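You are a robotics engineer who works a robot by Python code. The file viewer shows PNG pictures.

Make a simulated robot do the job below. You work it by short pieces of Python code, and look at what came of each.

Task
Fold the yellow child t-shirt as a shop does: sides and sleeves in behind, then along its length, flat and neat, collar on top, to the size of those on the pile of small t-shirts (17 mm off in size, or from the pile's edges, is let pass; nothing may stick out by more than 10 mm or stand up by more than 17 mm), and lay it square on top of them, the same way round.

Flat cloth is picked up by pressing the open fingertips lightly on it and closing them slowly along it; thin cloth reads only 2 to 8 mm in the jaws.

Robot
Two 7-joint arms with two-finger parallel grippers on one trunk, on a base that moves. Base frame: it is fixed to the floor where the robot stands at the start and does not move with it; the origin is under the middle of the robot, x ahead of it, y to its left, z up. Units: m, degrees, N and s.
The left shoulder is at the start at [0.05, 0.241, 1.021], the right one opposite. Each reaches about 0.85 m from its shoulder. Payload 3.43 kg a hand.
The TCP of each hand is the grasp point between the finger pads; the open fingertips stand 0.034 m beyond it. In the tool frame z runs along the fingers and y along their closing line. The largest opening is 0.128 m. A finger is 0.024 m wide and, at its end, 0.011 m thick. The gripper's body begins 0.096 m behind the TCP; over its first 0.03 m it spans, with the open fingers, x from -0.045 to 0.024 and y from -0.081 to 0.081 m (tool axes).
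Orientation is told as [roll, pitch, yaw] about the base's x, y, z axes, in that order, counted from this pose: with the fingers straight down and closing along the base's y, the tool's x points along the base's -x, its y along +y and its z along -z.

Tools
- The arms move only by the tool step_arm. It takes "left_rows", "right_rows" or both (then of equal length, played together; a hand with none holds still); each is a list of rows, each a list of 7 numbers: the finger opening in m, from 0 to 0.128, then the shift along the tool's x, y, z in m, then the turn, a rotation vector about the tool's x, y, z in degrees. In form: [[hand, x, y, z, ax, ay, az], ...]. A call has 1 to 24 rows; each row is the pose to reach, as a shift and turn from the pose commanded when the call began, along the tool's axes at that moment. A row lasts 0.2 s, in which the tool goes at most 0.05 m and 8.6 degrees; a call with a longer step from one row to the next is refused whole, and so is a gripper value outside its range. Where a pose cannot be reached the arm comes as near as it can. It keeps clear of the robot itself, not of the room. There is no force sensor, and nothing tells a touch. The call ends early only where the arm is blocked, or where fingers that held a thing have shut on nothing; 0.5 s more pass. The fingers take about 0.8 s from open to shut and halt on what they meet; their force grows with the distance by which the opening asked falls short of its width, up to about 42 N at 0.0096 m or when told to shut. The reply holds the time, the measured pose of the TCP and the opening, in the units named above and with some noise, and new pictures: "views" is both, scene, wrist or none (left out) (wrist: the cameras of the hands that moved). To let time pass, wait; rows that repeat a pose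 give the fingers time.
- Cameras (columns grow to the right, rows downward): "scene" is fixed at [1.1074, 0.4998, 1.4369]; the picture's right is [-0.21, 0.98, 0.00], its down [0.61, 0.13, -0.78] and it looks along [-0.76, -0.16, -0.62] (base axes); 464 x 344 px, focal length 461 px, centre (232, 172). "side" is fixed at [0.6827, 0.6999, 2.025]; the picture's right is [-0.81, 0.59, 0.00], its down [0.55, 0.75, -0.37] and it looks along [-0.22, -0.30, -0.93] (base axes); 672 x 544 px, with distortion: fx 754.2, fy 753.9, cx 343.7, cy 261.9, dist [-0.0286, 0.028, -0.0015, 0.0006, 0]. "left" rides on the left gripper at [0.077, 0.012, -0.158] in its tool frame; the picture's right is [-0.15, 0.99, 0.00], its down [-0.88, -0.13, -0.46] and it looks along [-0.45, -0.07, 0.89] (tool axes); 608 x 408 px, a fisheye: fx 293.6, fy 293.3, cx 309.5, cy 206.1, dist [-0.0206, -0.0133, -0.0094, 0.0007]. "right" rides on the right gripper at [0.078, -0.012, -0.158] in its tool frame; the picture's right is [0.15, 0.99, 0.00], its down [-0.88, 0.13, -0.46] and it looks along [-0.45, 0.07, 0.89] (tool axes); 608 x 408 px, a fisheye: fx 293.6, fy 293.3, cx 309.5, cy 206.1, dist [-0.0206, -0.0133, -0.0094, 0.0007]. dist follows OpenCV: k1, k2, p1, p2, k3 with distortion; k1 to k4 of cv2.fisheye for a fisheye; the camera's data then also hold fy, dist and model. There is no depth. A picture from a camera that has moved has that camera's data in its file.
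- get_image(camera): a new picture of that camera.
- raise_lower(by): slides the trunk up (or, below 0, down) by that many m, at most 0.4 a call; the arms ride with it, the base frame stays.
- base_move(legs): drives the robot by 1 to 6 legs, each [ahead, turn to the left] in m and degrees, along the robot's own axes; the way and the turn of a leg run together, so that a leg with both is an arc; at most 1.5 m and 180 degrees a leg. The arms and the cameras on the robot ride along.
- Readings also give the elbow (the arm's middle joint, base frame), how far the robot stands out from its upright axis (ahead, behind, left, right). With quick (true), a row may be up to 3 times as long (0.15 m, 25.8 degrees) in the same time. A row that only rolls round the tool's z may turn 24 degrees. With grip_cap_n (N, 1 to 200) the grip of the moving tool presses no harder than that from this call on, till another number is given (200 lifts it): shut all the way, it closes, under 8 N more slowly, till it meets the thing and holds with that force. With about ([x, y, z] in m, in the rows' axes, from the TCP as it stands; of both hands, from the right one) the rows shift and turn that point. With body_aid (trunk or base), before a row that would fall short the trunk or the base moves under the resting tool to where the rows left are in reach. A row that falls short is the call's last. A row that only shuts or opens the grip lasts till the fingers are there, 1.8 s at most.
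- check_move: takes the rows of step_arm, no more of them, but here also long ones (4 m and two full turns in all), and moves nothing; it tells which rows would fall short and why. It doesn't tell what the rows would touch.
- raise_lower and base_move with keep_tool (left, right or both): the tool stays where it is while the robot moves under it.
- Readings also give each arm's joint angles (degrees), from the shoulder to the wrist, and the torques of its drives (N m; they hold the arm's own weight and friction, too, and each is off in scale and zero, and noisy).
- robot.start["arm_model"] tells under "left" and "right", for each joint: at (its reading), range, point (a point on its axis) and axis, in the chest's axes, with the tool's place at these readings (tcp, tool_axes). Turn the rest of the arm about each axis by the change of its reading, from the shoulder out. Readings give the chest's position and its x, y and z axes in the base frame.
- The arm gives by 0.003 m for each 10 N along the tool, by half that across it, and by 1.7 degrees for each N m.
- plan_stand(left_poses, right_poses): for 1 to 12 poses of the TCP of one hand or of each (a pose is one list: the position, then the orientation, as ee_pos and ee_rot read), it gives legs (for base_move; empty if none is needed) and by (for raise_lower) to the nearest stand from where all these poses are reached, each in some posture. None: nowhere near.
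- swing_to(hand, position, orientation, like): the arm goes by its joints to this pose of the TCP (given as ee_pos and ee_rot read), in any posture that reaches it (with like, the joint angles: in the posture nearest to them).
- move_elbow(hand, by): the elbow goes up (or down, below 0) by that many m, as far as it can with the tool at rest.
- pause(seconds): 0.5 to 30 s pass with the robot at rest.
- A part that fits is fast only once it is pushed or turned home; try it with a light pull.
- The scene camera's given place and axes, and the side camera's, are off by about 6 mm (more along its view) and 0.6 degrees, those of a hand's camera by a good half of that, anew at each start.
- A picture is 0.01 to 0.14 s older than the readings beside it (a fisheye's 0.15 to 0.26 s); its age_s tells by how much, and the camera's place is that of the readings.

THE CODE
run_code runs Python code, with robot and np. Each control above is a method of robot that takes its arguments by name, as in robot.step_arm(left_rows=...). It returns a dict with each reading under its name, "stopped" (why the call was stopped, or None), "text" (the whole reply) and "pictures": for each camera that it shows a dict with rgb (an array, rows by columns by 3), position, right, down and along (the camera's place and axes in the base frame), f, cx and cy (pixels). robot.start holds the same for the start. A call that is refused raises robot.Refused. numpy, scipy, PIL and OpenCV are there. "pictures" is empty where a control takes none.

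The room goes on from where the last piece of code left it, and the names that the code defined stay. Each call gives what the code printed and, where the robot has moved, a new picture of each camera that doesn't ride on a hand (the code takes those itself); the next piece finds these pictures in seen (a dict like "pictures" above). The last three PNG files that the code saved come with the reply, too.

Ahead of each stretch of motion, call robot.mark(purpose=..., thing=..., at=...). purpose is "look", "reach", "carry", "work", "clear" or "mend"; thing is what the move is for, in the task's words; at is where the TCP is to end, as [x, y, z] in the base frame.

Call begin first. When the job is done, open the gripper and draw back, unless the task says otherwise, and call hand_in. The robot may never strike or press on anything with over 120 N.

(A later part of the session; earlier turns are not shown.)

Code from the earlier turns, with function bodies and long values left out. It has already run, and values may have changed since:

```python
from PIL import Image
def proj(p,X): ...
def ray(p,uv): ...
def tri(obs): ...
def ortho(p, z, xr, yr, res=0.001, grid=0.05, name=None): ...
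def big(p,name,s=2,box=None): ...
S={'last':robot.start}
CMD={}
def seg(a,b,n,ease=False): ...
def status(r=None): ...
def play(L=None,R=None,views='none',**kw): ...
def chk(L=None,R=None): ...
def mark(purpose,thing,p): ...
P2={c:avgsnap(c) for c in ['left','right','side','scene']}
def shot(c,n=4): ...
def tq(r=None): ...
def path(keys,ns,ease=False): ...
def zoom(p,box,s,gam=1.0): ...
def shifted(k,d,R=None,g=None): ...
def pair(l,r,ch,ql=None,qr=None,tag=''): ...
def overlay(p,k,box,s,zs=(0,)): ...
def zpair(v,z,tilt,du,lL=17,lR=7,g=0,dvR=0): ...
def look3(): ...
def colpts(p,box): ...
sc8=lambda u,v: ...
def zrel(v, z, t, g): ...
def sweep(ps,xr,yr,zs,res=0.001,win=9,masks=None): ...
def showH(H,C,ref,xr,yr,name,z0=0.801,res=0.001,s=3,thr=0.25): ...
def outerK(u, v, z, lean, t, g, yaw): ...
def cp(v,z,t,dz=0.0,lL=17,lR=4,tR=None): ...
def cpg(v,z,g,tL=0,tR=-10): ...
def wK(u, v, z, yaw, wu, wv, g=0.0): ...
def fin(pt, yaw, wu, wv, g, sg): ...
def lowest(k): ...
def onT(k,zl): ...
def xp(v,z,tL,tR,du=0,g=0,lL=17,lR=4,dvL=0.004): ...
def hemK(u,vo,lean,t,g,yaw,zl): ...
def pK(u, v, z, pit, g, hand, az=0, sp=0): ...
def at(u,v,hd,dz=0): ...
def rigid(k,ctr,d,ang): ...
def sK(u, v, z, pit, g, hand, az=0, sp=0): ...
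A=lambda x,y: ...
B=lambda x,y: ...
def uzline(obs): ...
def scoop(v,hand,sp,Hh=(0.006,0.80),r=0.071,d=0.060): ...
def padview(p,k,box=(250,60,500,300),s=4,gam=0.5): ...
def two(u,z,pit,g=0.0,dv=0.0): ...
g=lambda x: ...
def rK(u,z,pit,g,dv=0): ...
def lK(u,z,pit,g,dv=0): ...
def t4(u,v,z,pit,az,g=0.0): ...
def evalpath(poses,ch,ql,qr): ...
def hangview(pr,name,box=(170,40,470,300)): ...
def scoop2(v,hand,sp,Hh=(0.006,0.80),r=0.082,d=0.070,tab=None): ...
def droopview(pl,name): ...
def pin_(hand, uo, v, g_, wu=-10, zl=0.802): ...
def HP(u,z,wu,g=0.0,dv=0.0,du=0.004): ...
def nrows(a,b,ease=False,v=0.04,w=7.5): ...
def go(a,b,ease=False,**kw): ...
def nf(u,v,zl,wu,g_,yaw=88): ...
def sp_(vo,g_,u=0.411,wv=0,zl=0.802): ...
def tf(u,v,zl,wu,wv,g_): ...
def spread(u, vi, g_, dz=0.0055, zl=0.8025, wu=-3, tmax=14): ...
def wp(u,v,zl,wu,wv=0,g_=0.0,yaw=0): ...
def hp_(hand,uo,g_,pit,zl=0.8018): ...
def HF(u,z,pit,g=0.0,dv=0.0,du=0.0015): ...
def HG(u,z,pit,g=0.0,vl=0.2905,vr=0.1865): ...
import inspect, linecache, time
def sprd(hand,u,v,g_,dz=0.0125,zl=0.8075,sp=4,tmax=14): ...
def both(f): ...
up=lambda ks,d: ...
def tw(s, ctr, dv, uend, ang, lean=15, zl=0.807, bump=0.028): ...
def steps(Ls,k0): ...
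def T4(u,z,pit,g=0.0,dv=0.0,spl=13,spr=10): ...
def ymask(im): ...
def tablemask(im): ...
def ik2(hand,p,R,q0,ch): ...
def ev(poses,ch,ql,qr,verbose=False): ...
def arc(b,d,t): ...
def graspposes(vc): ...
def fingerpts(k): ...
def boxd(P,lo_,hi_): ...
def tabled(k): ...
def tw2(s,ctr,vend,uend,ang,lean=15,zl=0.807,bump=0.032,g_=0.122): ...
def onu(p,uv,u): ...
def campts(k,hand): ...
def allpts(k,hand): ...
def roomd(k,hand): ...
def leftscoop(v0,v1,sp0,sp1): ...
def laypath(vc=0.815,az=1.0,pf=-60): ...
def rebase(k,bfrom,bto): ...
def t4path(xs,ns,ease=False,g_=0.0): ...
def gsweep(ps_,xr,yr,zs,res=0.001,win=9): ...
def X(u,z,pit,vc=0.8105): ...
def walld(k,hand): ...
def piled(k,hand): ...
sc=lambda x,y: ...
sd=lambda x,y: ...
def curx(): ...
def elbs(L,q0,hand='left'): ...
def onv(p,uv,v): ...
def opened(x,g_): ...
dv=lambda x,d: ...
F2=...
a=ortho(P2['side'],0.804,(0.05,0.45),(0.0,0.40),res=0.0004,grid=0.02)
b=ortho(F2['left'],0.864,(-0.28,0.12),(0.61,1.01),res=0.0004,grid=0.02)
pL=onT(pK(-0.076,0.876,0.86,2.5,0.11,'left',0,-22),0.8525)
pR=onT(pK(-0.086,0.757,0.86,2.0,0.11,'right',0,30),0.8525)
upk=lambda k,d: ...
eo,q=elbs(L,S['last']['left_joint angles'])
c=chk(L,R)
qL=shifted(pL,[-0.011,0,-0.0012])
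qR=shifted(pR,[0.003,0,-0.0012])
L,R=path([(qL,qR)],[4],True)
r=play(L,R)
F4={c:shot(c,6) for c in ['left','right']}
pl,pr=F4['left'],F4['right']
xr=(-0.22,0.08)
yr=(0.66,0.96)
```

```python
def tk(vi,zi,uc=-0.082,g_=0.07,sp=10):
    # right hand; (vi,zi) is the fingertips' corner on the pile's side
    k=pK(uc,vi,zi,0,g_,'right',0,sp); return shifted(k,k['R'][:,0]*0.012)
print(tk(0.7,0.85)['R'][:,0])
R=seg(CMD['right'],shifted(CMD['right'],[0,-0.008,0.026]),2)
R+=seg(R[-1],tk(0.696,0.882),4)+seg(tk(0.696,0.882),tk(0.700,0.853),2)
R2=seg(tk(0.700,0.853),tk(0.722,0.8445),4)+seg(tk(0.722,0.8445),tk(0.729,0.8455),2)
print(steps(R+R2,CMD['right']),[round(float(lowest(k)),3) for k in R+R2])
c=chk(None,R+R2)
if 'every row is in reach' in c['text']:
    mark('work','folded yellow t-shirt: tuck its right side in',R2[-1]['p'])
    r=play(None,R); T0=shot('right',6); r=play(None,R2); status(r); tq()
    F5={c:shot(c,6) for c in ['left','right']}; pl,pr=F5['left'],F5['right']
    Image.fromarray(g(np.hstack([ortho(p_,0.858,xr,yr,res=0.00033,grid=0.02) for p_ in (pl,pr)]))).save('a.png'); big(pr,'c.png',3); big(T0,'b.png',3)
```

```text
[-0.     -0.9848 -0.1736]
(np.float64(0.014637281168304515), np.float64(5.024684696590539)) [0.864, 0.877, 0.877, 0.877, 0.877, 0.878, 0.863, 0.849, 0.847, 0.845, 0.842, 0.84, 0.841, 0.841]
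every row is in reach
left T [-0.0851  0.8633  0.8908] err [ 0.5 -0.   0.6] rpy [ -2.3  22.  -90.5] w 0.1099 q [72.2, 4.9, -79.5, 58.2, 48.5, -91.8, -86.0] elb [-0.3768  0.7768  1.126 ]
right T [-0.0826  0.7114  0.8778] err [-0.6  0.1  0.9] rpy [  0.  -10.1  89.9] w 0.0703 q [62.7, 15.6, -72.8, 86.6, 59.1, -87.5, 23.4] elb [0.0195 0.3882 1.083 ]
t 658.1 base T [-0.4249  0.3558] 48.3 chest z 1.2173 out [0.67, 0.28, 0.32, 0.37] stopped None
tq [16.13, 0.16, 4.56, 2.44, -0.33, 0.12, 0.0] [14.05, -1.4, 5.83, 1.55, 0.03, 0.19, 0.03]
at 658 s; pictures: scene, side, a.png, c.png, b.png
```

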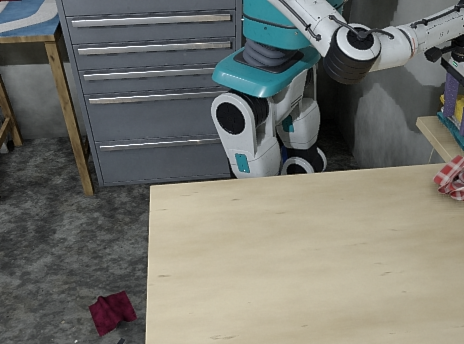

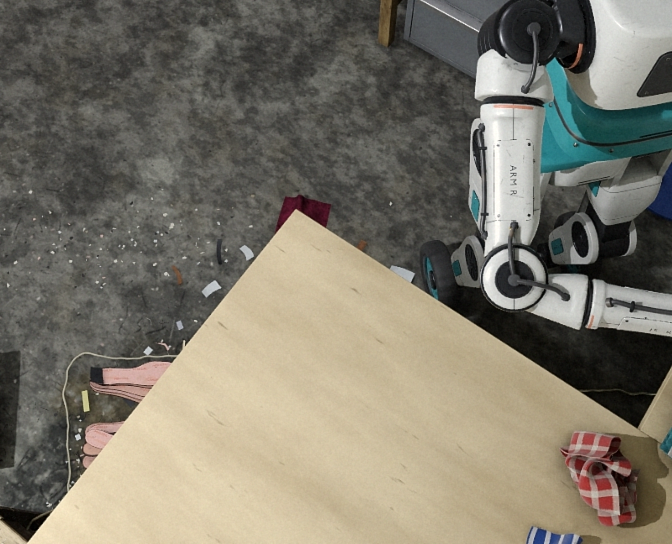

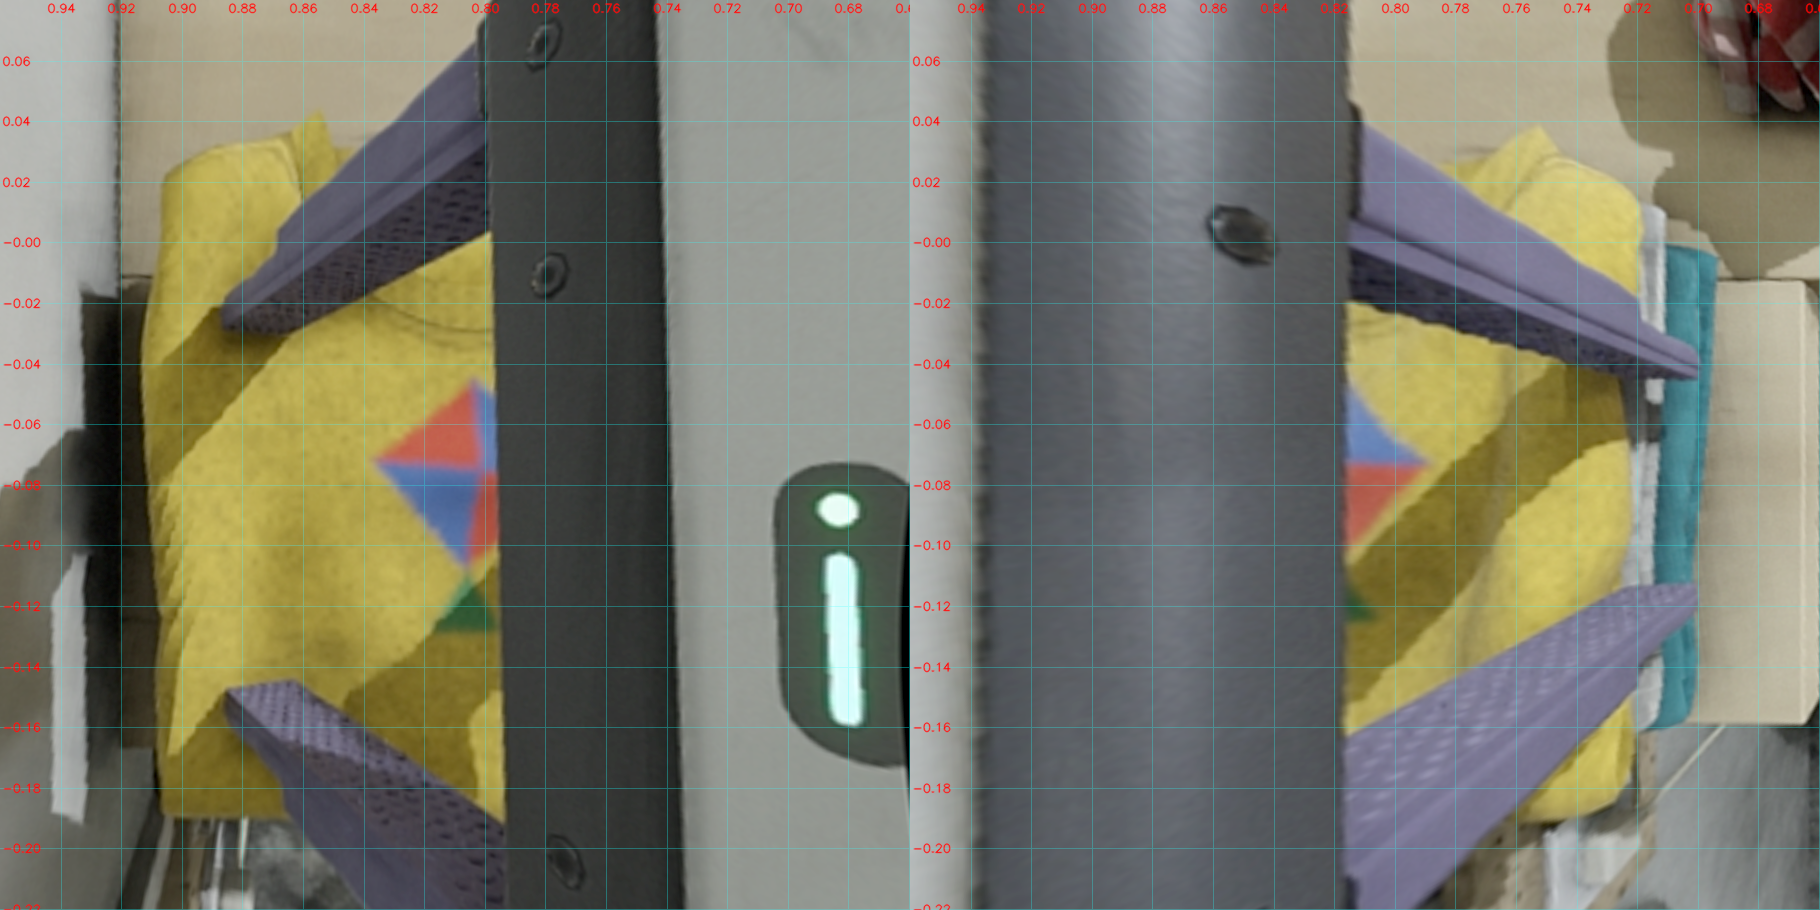

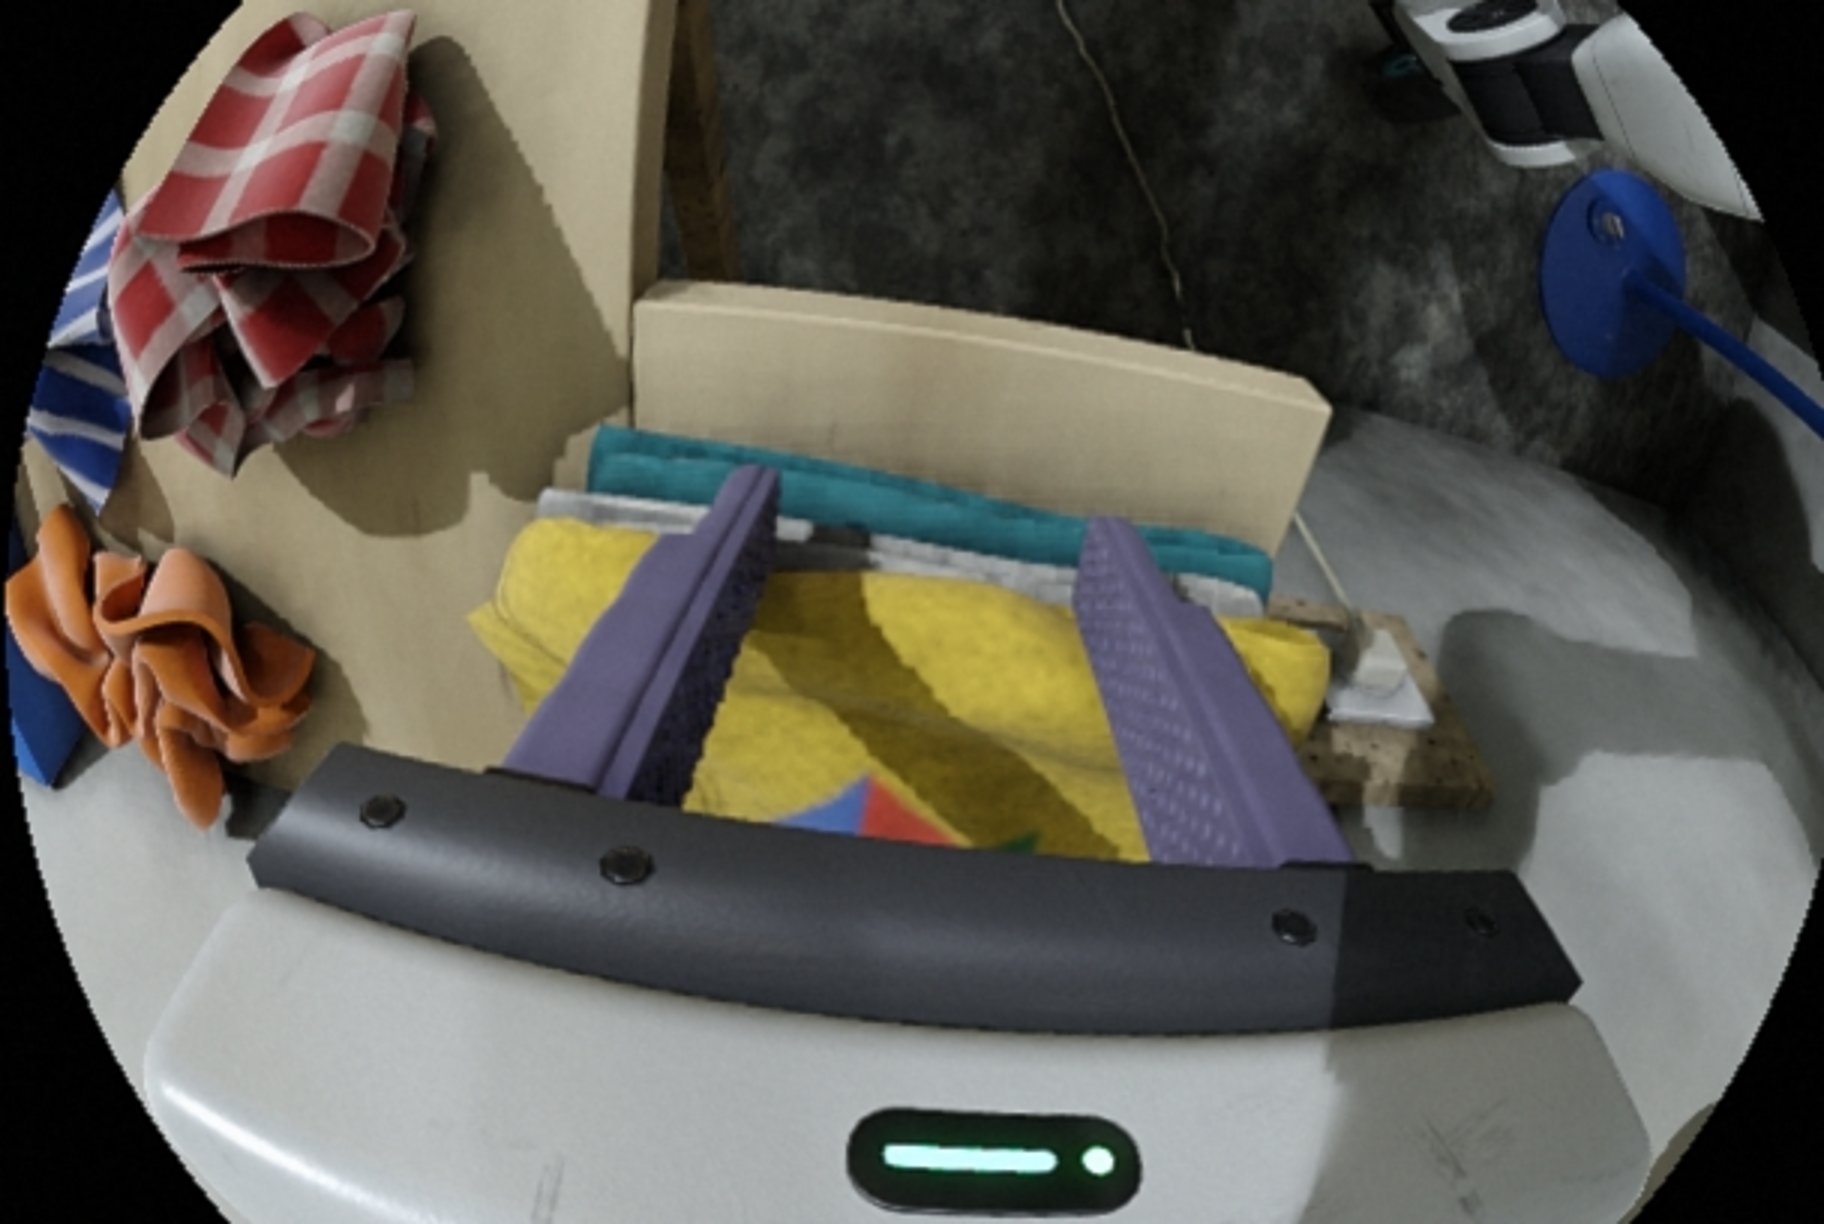

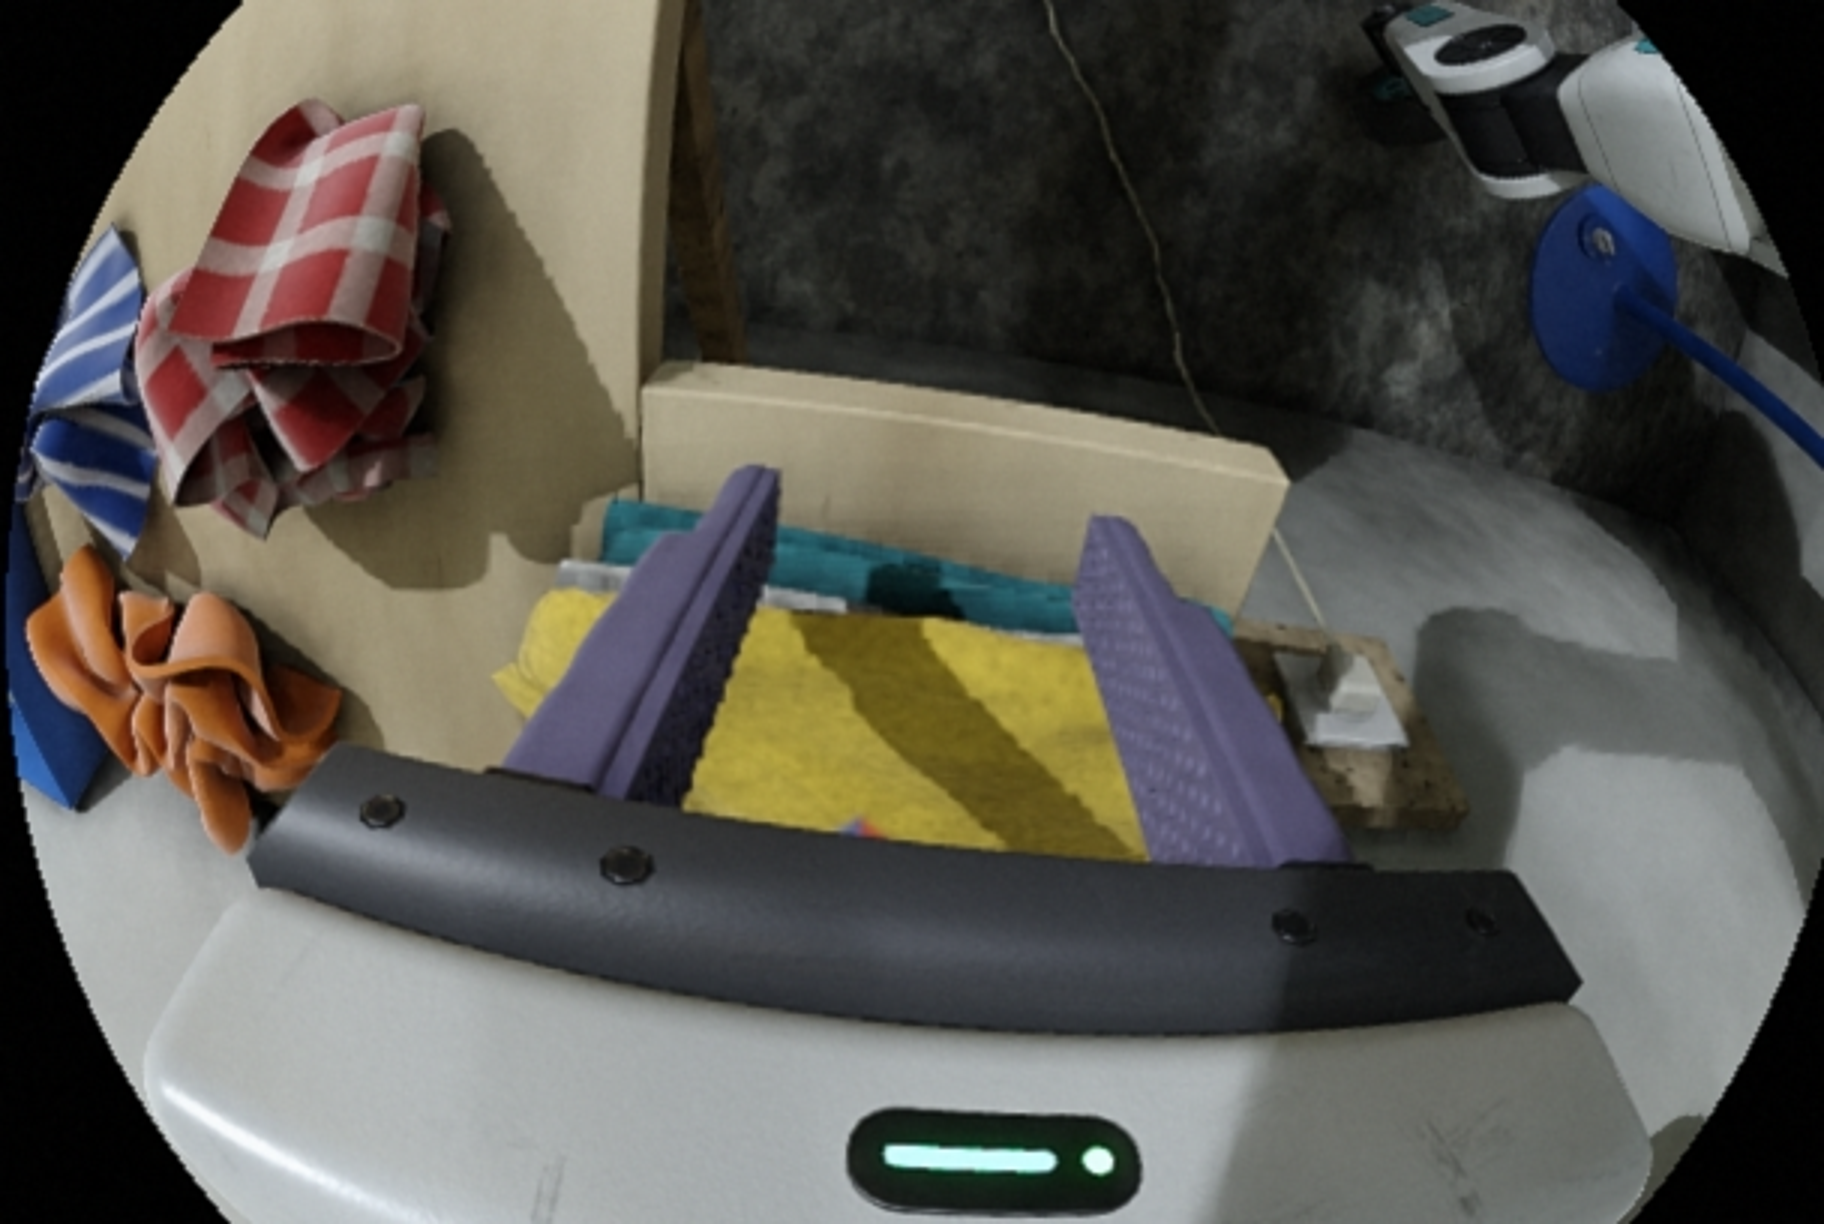

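```python
R=seg(CMD['right'],tk(0.700,0.8445),3)+seg(tk(0.700,0.8445),pK(-0.085,0.70,0.935,0,0.128,'right',0,22),5,True)
L=[CMD['left']]*3+seg(CMD['left'],pK(-0.08,0.845,0.985,2,0.128,'left',0,-14),5,True)
print(steps(L,CMD['left']),steps(R,CMD['right']),'wall',min(walld(k,'left') for k in L),'gap',min(np.linalg.norm(allpts(a,'left')[:,None]-allpts(b_,'right')[None],axis=2).min() for a,b_ in zip(L,R)))
c=chk(L,R)
if 'every row is in reach' in c['text']:
    mark('clear','folded yellow t-shirt',L[-1]['p'])
    r=play(L,R); status(r)
    F6={c:shot(c,10) for c in ['left','right']}; pl,pr=F6['left'],F6['right']; print(pl['position'],pr['position'])
    Image.fromarray(g(np.hstack([ortho(p_,0.86,xr,yr,res=0.00033,grid=0.02) for p_ in (pl,pr)]))).save('a.png'); big(pr,'c.png',3)
    H,C=sweep([pl,pr],(-0.21,0.06),(0.68,0.94),np.arange(0.835,0.895,0.001),win=11); showH(H,C,pl,(-0.21,0.06),(0.68,0.94),'b.png',z0=0.843,thr=0.2,s=3)
```

```text
(np.float64(0.033263686640462434), np.float64(2.040034346666985)) (np.float64(0.023112206811539117), np.float64(3.0541019662496893)) wall 0.02504254370848291 gap 0.03349974058457296
every row is in reach
left T [-0.0782  0.8366  1.0185] err [ 0.7 -0.1  0.5] rpy [ -2.1  14.1 -90.2] w 0.128 q [82.8, 3.6, -69.5, 59.2, 58.7, -105.8, -89.3] elb [-0.3635  0.7818  1.185 ]
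right T [-0.086   0.6873  0.9665] err [-1.   0.1 -0. ] rpy [ -0.  -21.8  89.8] w 0.1277 q [65.0, 25.7, -66.6, 107.7, 59.8, -88.8, 31.1] elb [0.0528 0.3463 1.102 ]
t 660.6 base T [-0.4249  0.3558] 48.3 chest z 1.2165 out [0.66, 0.28, 0.31, 0.42] stopped None
[-0.0639  0.872   1.1912] [-0.0715  0.5605  1.0878]
at 661 s; pictures: scene, side, a.png, c.png, b.png
```

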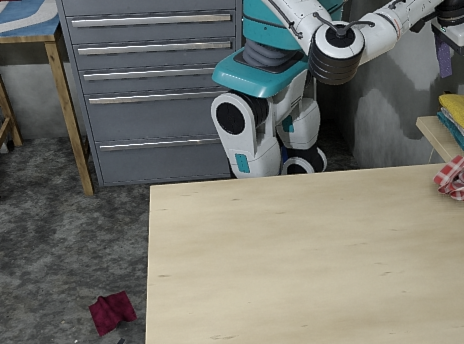

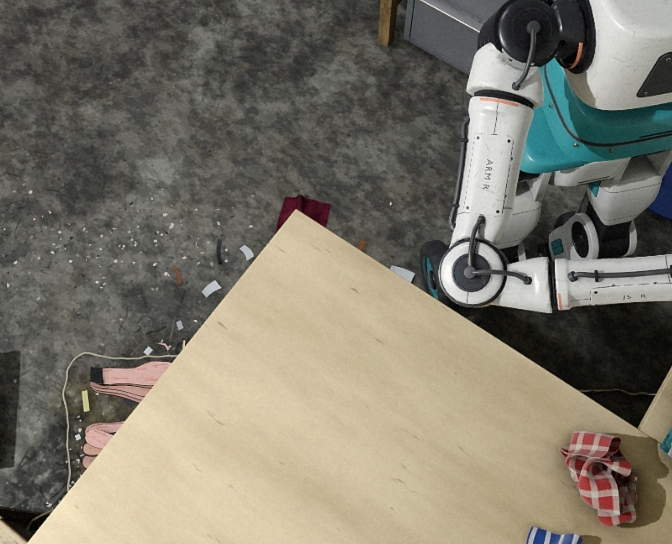

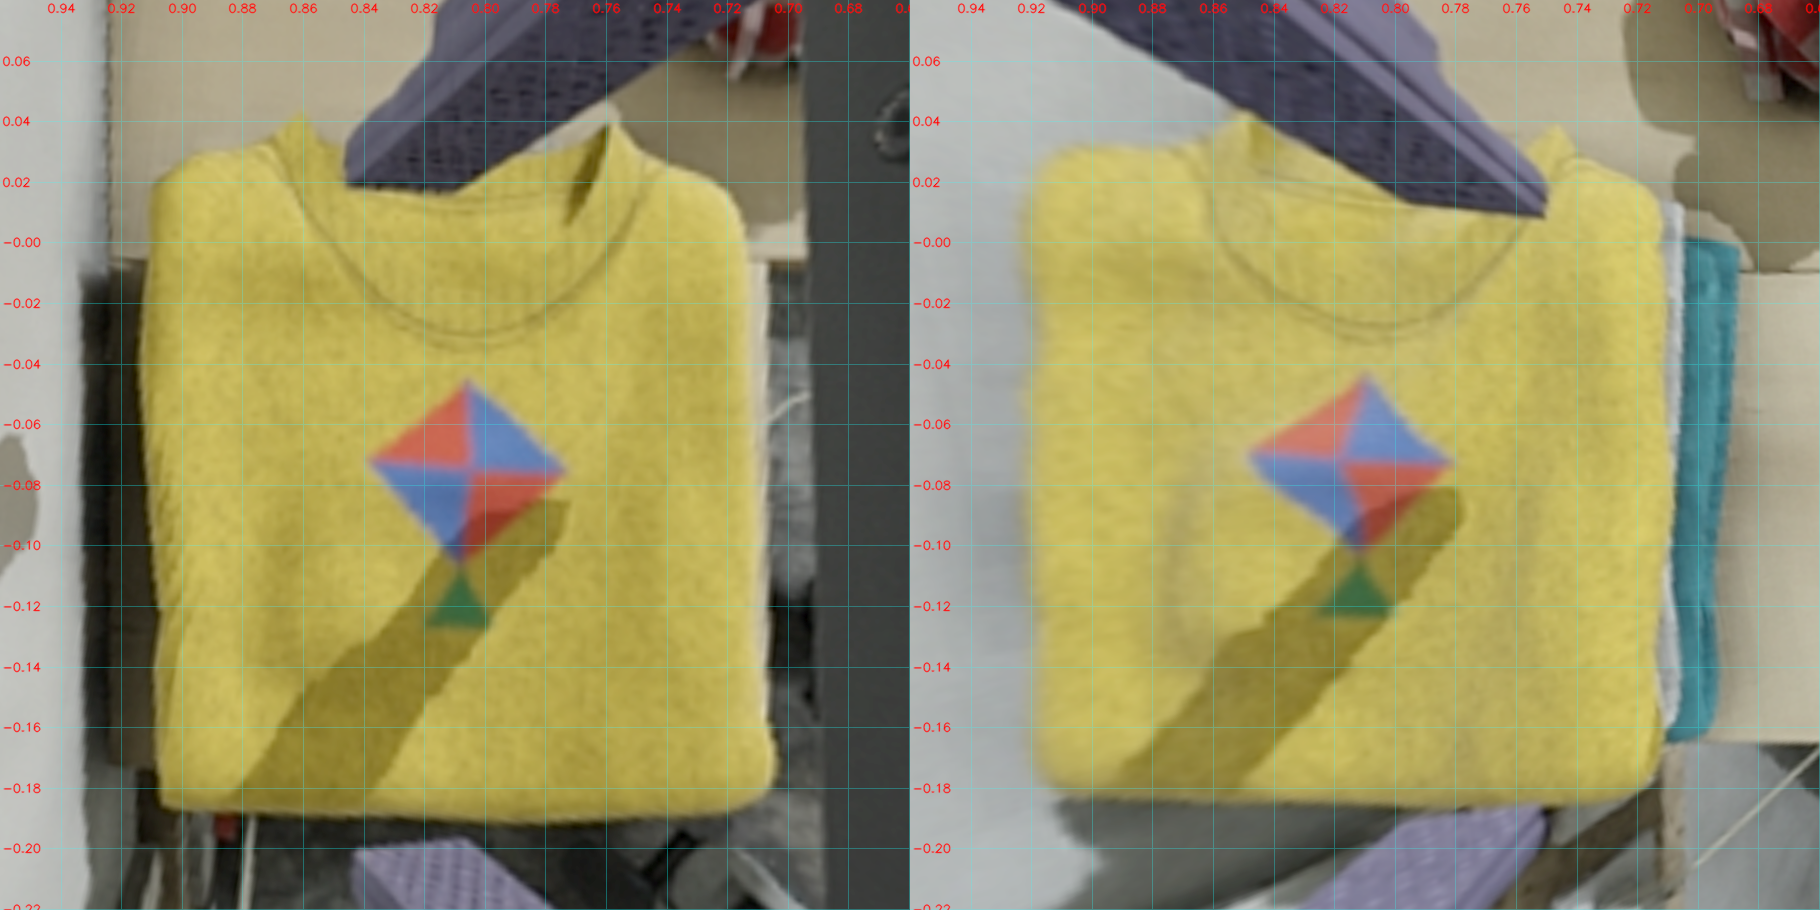

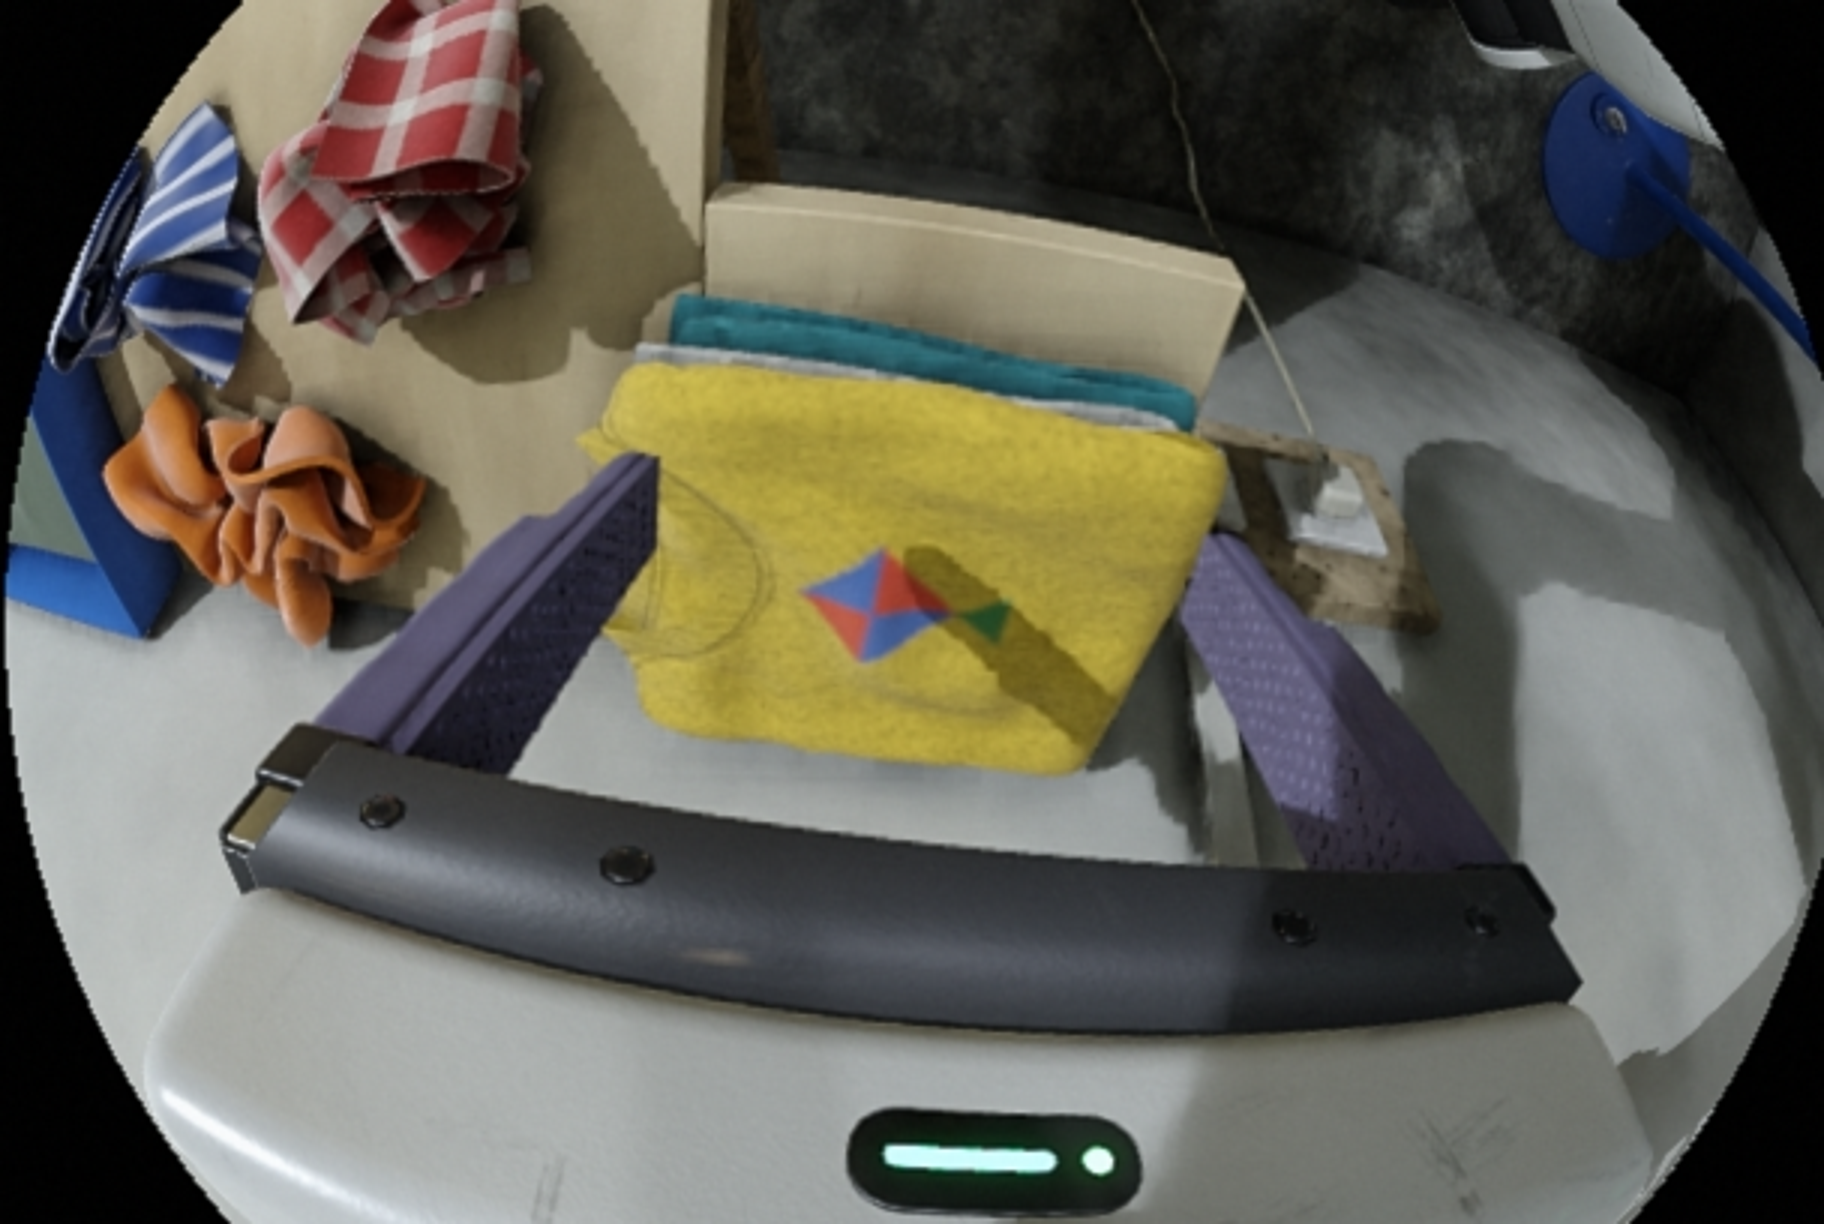

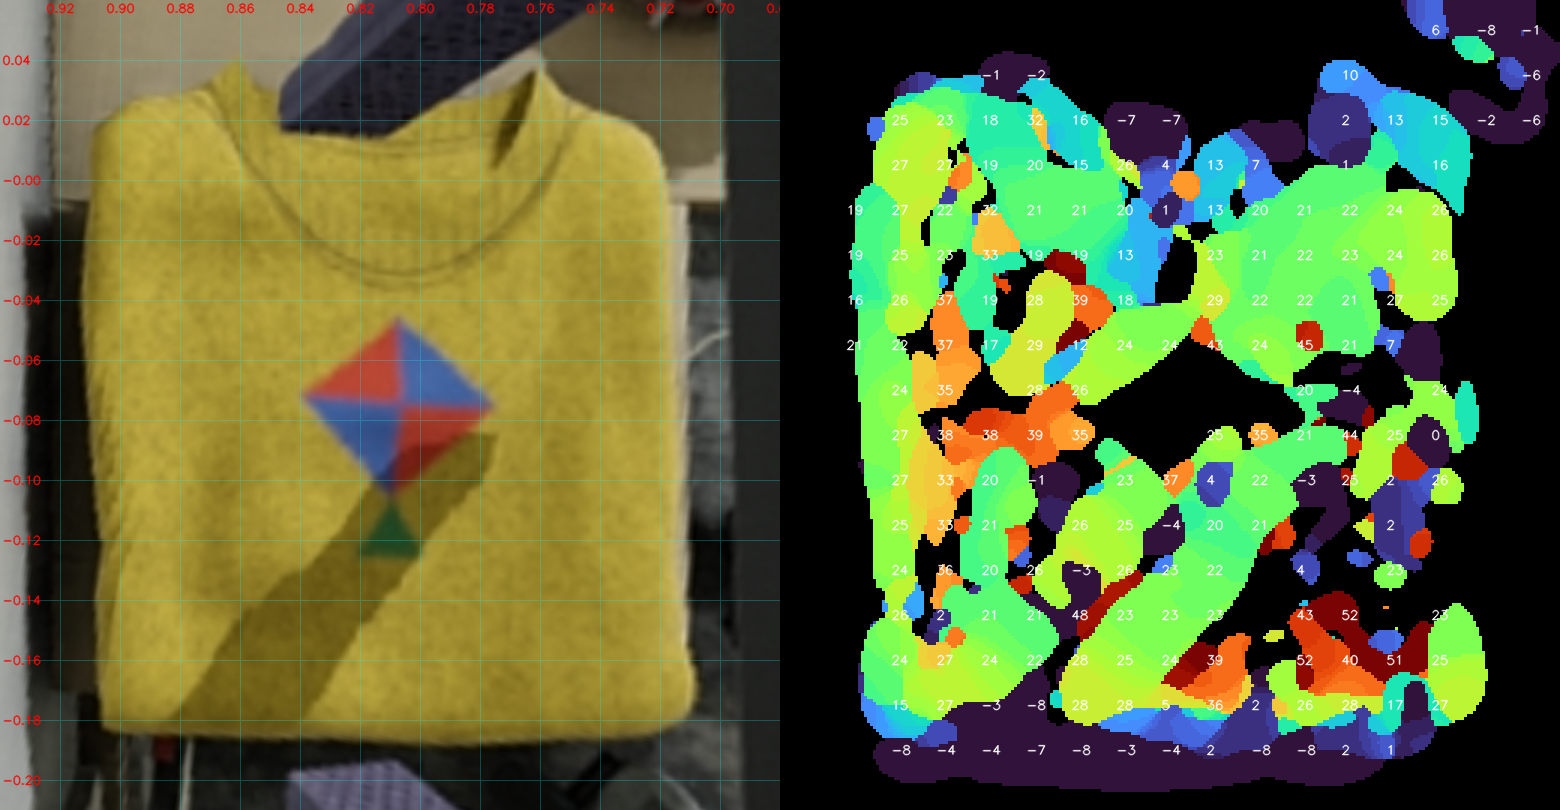

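```python
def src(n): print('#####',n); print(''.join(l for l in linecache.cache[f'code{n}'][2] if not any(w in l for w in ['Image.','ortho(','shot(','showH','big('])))
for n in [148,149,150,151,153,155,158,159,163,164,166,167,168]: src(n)
```

```text
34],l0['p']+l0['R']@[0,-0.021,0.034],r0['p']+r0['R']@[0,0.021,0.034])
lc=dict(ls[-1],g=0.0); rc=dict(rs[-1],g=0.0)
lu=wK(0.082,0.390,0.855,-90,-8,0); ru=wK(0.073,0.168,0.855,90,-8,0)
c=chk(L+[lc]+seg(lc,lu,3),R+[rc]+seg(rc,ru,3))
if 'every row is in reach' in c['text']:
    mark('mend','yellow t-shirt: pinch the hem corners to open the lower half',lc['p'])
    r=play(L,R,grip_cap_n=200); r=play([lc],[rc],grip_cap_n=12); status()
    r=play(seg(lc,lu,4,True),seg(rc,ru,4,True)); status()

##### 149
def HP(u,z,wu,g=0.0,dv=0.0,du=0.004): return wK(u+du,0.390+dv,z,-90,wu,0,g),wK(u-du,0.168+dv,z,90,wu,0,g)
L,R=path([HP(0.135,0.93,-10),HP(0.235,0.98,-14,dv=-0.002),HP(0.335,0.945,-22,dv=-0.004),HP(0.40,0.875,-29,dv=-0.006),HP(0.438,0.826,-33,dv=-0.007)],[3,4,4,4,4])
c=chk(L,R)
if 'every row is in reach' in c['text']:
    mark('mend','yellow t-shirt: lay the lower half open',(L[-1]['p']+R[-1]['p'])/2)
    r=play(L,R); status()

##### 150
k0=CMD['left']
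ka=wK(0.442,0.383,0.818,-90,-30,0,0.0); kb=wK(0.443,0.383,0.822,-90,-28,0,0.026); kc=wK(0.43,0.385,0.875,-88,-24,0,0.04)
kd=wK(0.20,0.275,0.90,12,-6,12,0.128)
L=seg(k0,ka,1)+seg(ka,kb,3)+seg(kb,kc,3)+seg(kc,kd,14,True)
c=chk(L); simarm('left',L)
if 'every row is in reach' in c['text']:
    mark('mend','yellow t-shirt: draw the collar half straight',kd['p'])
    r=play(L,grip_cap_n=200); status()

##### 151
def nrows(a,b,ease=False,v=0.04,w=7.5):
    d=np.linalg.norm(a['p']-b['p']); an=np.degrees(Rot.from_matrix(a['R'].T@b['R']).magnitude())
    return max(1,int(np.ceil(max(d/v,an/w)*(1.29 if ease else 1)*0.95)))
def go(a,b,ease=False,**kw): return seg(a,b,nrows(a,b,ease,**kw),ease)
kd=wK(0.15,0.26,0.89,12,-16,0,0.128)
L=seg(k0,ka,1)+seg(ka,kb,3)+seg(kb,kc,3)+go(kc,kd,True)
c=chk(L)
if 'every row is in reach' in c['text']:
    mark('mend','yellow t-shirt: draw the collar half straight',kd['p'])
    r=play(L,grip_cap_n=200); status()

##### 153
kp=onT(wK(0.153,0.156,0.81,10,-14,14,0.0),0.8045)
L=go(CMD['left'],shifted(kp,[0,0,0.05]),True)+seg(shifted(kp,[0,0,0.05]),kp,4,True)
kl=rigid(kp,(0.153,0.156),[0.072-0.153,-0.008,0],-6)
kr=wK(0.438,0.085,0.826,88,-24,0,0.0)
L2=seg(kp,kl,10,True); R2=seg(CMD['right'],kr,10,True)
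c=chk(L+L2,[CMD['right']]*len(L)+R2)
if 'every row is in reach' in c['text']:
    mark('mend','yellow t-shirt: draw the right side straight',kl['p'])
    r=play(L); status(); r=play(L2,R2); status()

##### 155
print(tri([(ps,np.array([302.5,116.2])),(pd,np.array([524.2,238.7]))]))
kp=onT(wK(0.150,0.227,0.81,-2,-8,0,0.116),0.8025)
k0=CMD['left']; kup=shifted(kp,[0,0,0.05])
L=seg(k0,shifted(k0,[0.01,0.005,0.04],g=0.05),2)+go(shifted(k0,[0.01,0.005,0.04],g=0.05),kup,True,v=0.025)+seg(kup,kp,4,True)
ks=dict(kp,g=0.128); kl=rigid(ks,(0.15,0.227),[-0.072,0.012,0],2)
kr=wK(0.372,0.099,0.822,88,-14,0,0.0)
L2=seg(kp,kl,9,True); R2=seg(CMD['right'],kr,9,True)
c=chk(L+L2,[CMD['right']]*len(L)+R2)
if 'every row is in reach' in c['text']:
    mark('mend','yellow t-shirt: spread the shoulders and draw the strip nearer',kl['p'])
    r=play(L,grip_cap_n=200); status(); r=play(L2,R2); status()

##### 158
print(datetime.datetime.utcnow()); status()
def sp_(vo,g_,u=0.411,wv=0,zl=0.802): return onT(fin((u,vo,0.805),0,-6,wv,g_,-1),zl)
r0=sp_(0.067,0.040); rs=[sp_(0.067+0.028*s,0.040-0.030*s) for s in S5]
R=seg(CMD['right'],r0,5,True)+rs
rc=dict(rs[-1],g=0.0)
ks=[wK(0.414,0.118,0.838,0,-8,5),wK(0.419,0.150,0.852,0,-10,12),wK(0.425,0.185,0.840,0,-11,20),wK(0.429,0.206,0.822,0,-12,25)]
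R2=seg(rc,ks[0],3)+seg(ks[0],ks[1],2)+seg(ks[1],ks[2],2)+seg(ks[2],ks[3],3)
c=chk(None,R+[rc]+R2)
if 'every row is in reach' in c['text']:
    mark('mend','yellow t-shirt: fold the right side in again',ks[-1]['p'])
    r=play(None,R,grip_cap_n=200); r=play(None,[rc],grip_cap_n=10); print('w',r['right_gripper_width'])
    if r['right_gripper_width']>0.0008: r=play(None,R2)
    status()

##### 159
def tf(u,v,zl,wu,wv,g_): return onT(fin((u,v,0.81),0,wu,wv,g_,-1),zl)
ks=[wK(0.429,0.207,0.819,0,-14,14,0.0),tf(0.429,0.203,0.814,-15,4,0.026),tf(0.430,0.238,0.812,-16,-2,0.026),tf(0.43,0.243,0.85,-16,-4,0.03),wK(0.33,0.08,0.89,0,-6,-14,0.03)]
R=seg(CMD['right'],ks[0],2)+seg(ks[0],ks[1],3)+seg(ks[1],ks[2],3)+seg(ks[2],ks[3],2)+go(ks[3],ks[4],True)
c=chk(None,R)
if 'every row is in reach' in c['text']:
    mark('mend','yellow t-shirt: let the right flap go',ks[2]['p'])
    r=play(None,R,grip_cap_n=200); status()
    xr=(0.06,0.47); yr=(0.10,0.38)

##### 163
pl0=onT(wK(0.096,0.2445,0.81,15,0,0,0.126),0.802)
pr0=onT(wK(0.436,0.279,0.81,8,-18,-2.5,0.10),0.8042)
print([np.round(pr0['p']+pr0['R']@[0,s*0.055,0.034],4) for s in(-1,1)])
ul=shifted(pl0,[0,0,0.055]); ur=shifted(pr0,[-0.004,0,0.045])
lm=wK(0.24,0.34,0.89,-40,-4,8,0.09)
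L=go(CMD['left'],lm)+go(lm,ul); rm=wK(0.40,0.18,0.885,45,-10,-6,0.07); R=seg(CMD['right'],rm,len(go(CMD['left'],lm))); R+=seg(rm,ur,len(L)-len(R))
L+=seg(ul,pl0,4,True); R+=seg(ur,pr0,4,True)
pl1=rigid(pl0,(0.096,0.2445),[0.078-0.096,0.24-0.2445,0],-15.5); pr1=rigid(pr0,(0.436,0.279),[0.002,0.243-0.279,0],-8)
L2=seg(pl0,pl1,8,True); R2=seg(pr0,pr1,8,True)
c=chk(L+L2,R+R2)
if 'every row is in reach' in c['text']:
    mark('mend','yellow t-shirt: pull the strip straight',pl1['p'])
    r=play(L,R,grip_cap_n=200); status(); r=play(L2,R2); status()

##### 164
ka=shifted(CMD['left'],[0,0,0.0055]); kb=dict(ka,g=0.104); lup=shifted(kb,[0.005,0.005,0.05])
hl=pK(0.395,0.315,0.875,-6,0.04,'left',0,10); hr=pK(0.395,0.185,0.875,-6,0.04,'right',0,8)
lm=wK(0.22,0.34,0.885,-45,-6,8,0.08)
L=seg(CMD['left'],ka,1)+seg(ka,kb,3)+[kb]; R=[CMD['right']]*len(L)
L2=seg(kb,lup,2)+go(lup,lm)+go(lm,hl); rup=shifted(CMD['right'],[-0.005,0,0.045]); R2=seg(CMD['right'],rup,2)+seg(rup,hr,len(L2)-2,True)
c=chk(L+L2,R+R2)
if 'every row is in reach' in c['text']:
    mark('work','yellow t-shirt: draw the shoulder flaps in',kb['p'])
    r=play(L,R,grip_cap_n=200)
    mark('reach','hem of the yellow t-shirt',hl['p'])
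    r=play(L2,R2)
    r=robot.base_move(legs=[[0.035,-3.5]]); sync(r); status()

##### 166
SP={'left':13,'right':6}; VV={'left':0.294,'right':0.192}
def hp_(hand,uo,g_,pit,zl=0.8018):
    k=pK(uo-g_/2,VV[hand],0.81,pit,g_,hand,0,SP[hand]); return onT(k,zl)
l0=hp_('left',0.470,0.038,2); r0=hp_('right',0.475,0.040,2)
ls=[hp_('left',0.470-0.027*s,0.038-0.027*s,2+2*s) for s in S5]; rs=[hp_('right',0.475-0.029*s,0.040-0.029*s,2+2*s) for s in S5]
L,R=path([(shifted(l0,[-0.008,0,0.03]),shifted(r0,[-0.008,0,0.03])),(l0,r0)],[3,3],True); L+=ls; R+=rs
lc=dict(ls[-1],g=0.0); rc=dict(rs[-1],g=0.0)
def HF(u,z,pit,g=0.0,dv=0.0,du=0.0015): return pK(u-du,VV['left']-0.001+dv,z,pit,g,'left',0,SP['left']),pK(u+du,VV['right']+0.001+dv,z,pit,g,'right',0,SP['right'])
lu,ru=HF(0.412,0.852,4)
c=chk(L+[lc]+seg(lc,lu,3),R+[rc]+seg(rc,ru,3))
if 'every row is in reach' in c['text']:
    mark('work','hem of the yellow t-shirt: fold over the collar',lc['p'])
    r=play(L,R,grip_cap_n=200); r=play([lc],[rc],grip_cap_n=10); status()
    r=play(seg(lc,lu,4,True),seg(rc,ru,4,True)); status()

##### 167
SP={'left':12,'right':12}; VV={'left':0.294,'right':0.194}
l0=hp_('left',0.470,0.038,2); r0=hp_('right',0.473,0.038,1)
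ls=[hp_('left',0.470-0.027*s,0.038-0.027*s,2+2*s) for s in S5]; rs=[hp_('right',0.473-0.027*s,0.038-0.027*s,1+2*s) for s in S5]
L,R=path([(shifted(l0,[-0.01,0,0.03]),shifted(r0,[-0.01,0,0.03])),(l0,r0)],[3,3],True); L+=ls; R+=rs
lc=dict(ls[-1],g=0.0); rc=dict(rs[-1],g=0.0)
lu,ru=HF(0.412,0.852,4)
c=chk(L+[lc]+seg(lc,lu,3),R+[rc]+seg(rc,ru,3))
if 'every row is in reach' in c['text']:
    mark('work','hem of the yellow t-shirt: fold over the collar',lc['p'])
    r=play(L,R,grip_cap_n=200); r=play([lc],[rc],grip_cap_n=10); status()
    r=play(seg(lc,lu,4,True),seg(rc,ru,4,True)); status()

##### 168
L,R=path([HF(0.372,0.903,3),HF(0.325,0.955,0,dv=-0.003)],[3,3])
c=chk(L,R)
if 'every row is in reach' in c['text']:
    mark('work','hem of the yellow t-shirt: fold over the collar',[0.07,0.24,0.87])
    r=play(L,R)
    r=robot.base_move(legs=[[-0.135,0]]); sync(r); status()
at 661 s; pictures: none, as the robot has not moved
```

```python
import inspect
status(S['last']) if 'status' in globals() else None
```

```text
left T [-0.0782  0.8366  1.0185] err [ 0.7 -0.1  0.5] rpy [ -2.1  14.1 -90.2] w 0.128 q [82.8, 3.6, -69.5, 59.2, 58.7, -105.8, -89.3] elb [-0.3635  0.7818  1.185 ]
right T [-0.086   0.6873  0.9665] err [-1.   0.1 -0. ] rpy [ -0.  -21.8  89.8] w 0.1277 q [65.0, 25.7, -66.6, 107.7, 59.8, -88.8, 31.1] elb [0.0528 0.3463 1.102 ]
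t 660.6 base T [-0.4249  0.3558] 48.3 chest z 1.2165 out [0.66, 0.28, 0.31, 0.42] stopped None
at 661 s; pictures: none, as the robot has not moved
```

```python
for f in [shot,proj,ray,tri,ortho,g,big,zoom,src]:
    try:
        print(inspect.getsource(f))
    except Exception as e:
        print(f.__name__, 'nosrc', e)
PL=robot.get_image(camera='left'); PR=robot.get_image(camera='right')
print(type(PL), PL.keys() if hasattr(PL,'keys') else '')
```

```text
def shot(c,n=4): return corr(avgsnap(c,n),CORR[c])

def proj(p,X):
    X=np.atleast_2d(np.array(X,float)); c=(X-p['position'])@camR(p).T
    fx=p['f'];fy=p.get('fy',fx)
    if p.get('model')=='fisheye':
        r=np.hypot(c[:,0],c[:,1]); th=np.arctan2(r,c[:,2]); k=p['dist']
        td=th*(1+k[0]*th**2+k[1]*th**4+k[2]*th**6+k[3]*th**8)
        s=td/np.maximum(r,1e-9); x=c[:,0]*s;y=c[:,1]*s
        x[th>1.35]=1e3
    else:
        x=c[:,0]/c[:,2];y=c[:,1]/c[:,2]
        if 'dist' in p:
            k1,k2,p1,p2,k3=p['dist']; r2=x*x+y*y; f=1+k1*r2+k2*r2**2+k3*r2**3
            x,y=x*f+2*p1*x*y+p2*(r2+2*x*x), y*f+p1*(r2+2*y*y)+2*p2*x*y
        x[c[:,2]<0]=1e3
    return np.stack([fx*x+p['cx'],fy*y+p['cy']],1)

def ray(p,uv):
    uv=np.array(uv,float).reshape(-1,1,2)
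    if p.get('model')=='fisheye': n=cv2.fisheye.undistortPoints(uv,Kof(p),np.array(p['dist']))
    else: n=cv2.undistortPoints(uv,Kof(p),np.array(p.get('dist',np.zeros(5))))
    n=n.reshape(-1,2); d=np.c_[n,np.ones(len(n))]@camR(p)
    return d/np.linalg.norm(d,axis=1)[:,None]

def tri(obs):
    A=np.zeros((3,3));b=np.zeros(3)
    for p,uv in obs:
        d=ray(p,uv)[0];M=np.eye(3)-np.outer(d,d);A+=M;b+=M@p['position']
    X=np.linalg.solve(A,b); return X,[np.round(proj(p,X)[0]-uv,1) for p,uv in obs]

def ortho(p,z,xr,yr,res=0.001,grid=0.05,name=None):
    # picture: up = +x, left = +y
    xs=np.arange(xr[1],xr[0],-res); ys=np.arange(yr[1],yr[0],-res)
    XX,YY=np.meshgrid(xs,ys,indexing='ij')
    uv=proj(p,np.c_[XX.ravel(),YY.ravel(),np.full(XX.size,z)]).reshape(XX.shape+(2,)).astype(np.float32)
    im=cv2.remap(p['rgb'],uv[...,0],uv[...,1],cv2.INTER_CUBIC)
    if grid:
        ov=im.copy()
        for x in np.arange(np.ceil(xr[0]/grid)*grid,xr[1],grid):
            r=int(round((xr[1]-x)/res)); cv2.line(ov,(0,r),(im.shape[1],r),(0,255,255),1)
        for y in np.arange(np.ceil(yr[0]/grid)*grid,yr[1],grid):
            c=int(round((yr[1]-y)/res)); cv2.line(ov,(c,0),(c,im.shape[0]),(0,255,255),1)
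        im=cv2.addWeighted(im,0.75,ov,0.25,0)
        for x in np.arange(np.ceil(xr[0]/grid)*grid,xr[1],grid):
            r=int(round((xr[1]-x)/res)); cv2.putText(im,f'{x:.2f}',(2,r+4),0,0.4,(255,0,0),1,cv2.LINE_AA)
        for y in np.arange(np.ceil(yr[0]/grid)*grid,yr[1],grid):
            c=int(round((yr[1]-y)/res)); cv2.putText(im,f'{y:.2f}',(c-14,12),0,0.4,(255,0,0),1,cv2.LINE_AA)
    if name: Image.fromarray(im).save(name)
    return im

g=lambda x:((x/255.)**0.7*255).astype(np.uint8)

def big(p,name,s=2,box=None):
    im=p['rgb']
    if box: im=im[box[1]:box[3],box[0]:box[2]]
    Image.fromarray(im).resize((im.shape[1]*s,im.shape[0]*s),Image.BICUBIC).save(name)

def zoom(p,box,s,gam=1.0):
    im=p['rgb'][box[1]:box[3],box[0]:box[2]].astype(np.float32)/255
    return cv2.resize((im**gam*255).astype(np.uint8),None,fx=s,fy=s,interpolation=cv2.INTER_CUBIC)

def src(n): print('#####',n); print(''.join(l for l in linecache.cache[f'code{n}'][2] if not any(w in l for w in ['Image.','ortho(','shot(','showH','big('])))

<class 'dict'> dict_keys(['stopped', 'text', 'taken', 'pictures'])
at 661 s; pictures: none, as the robot has not moved
```

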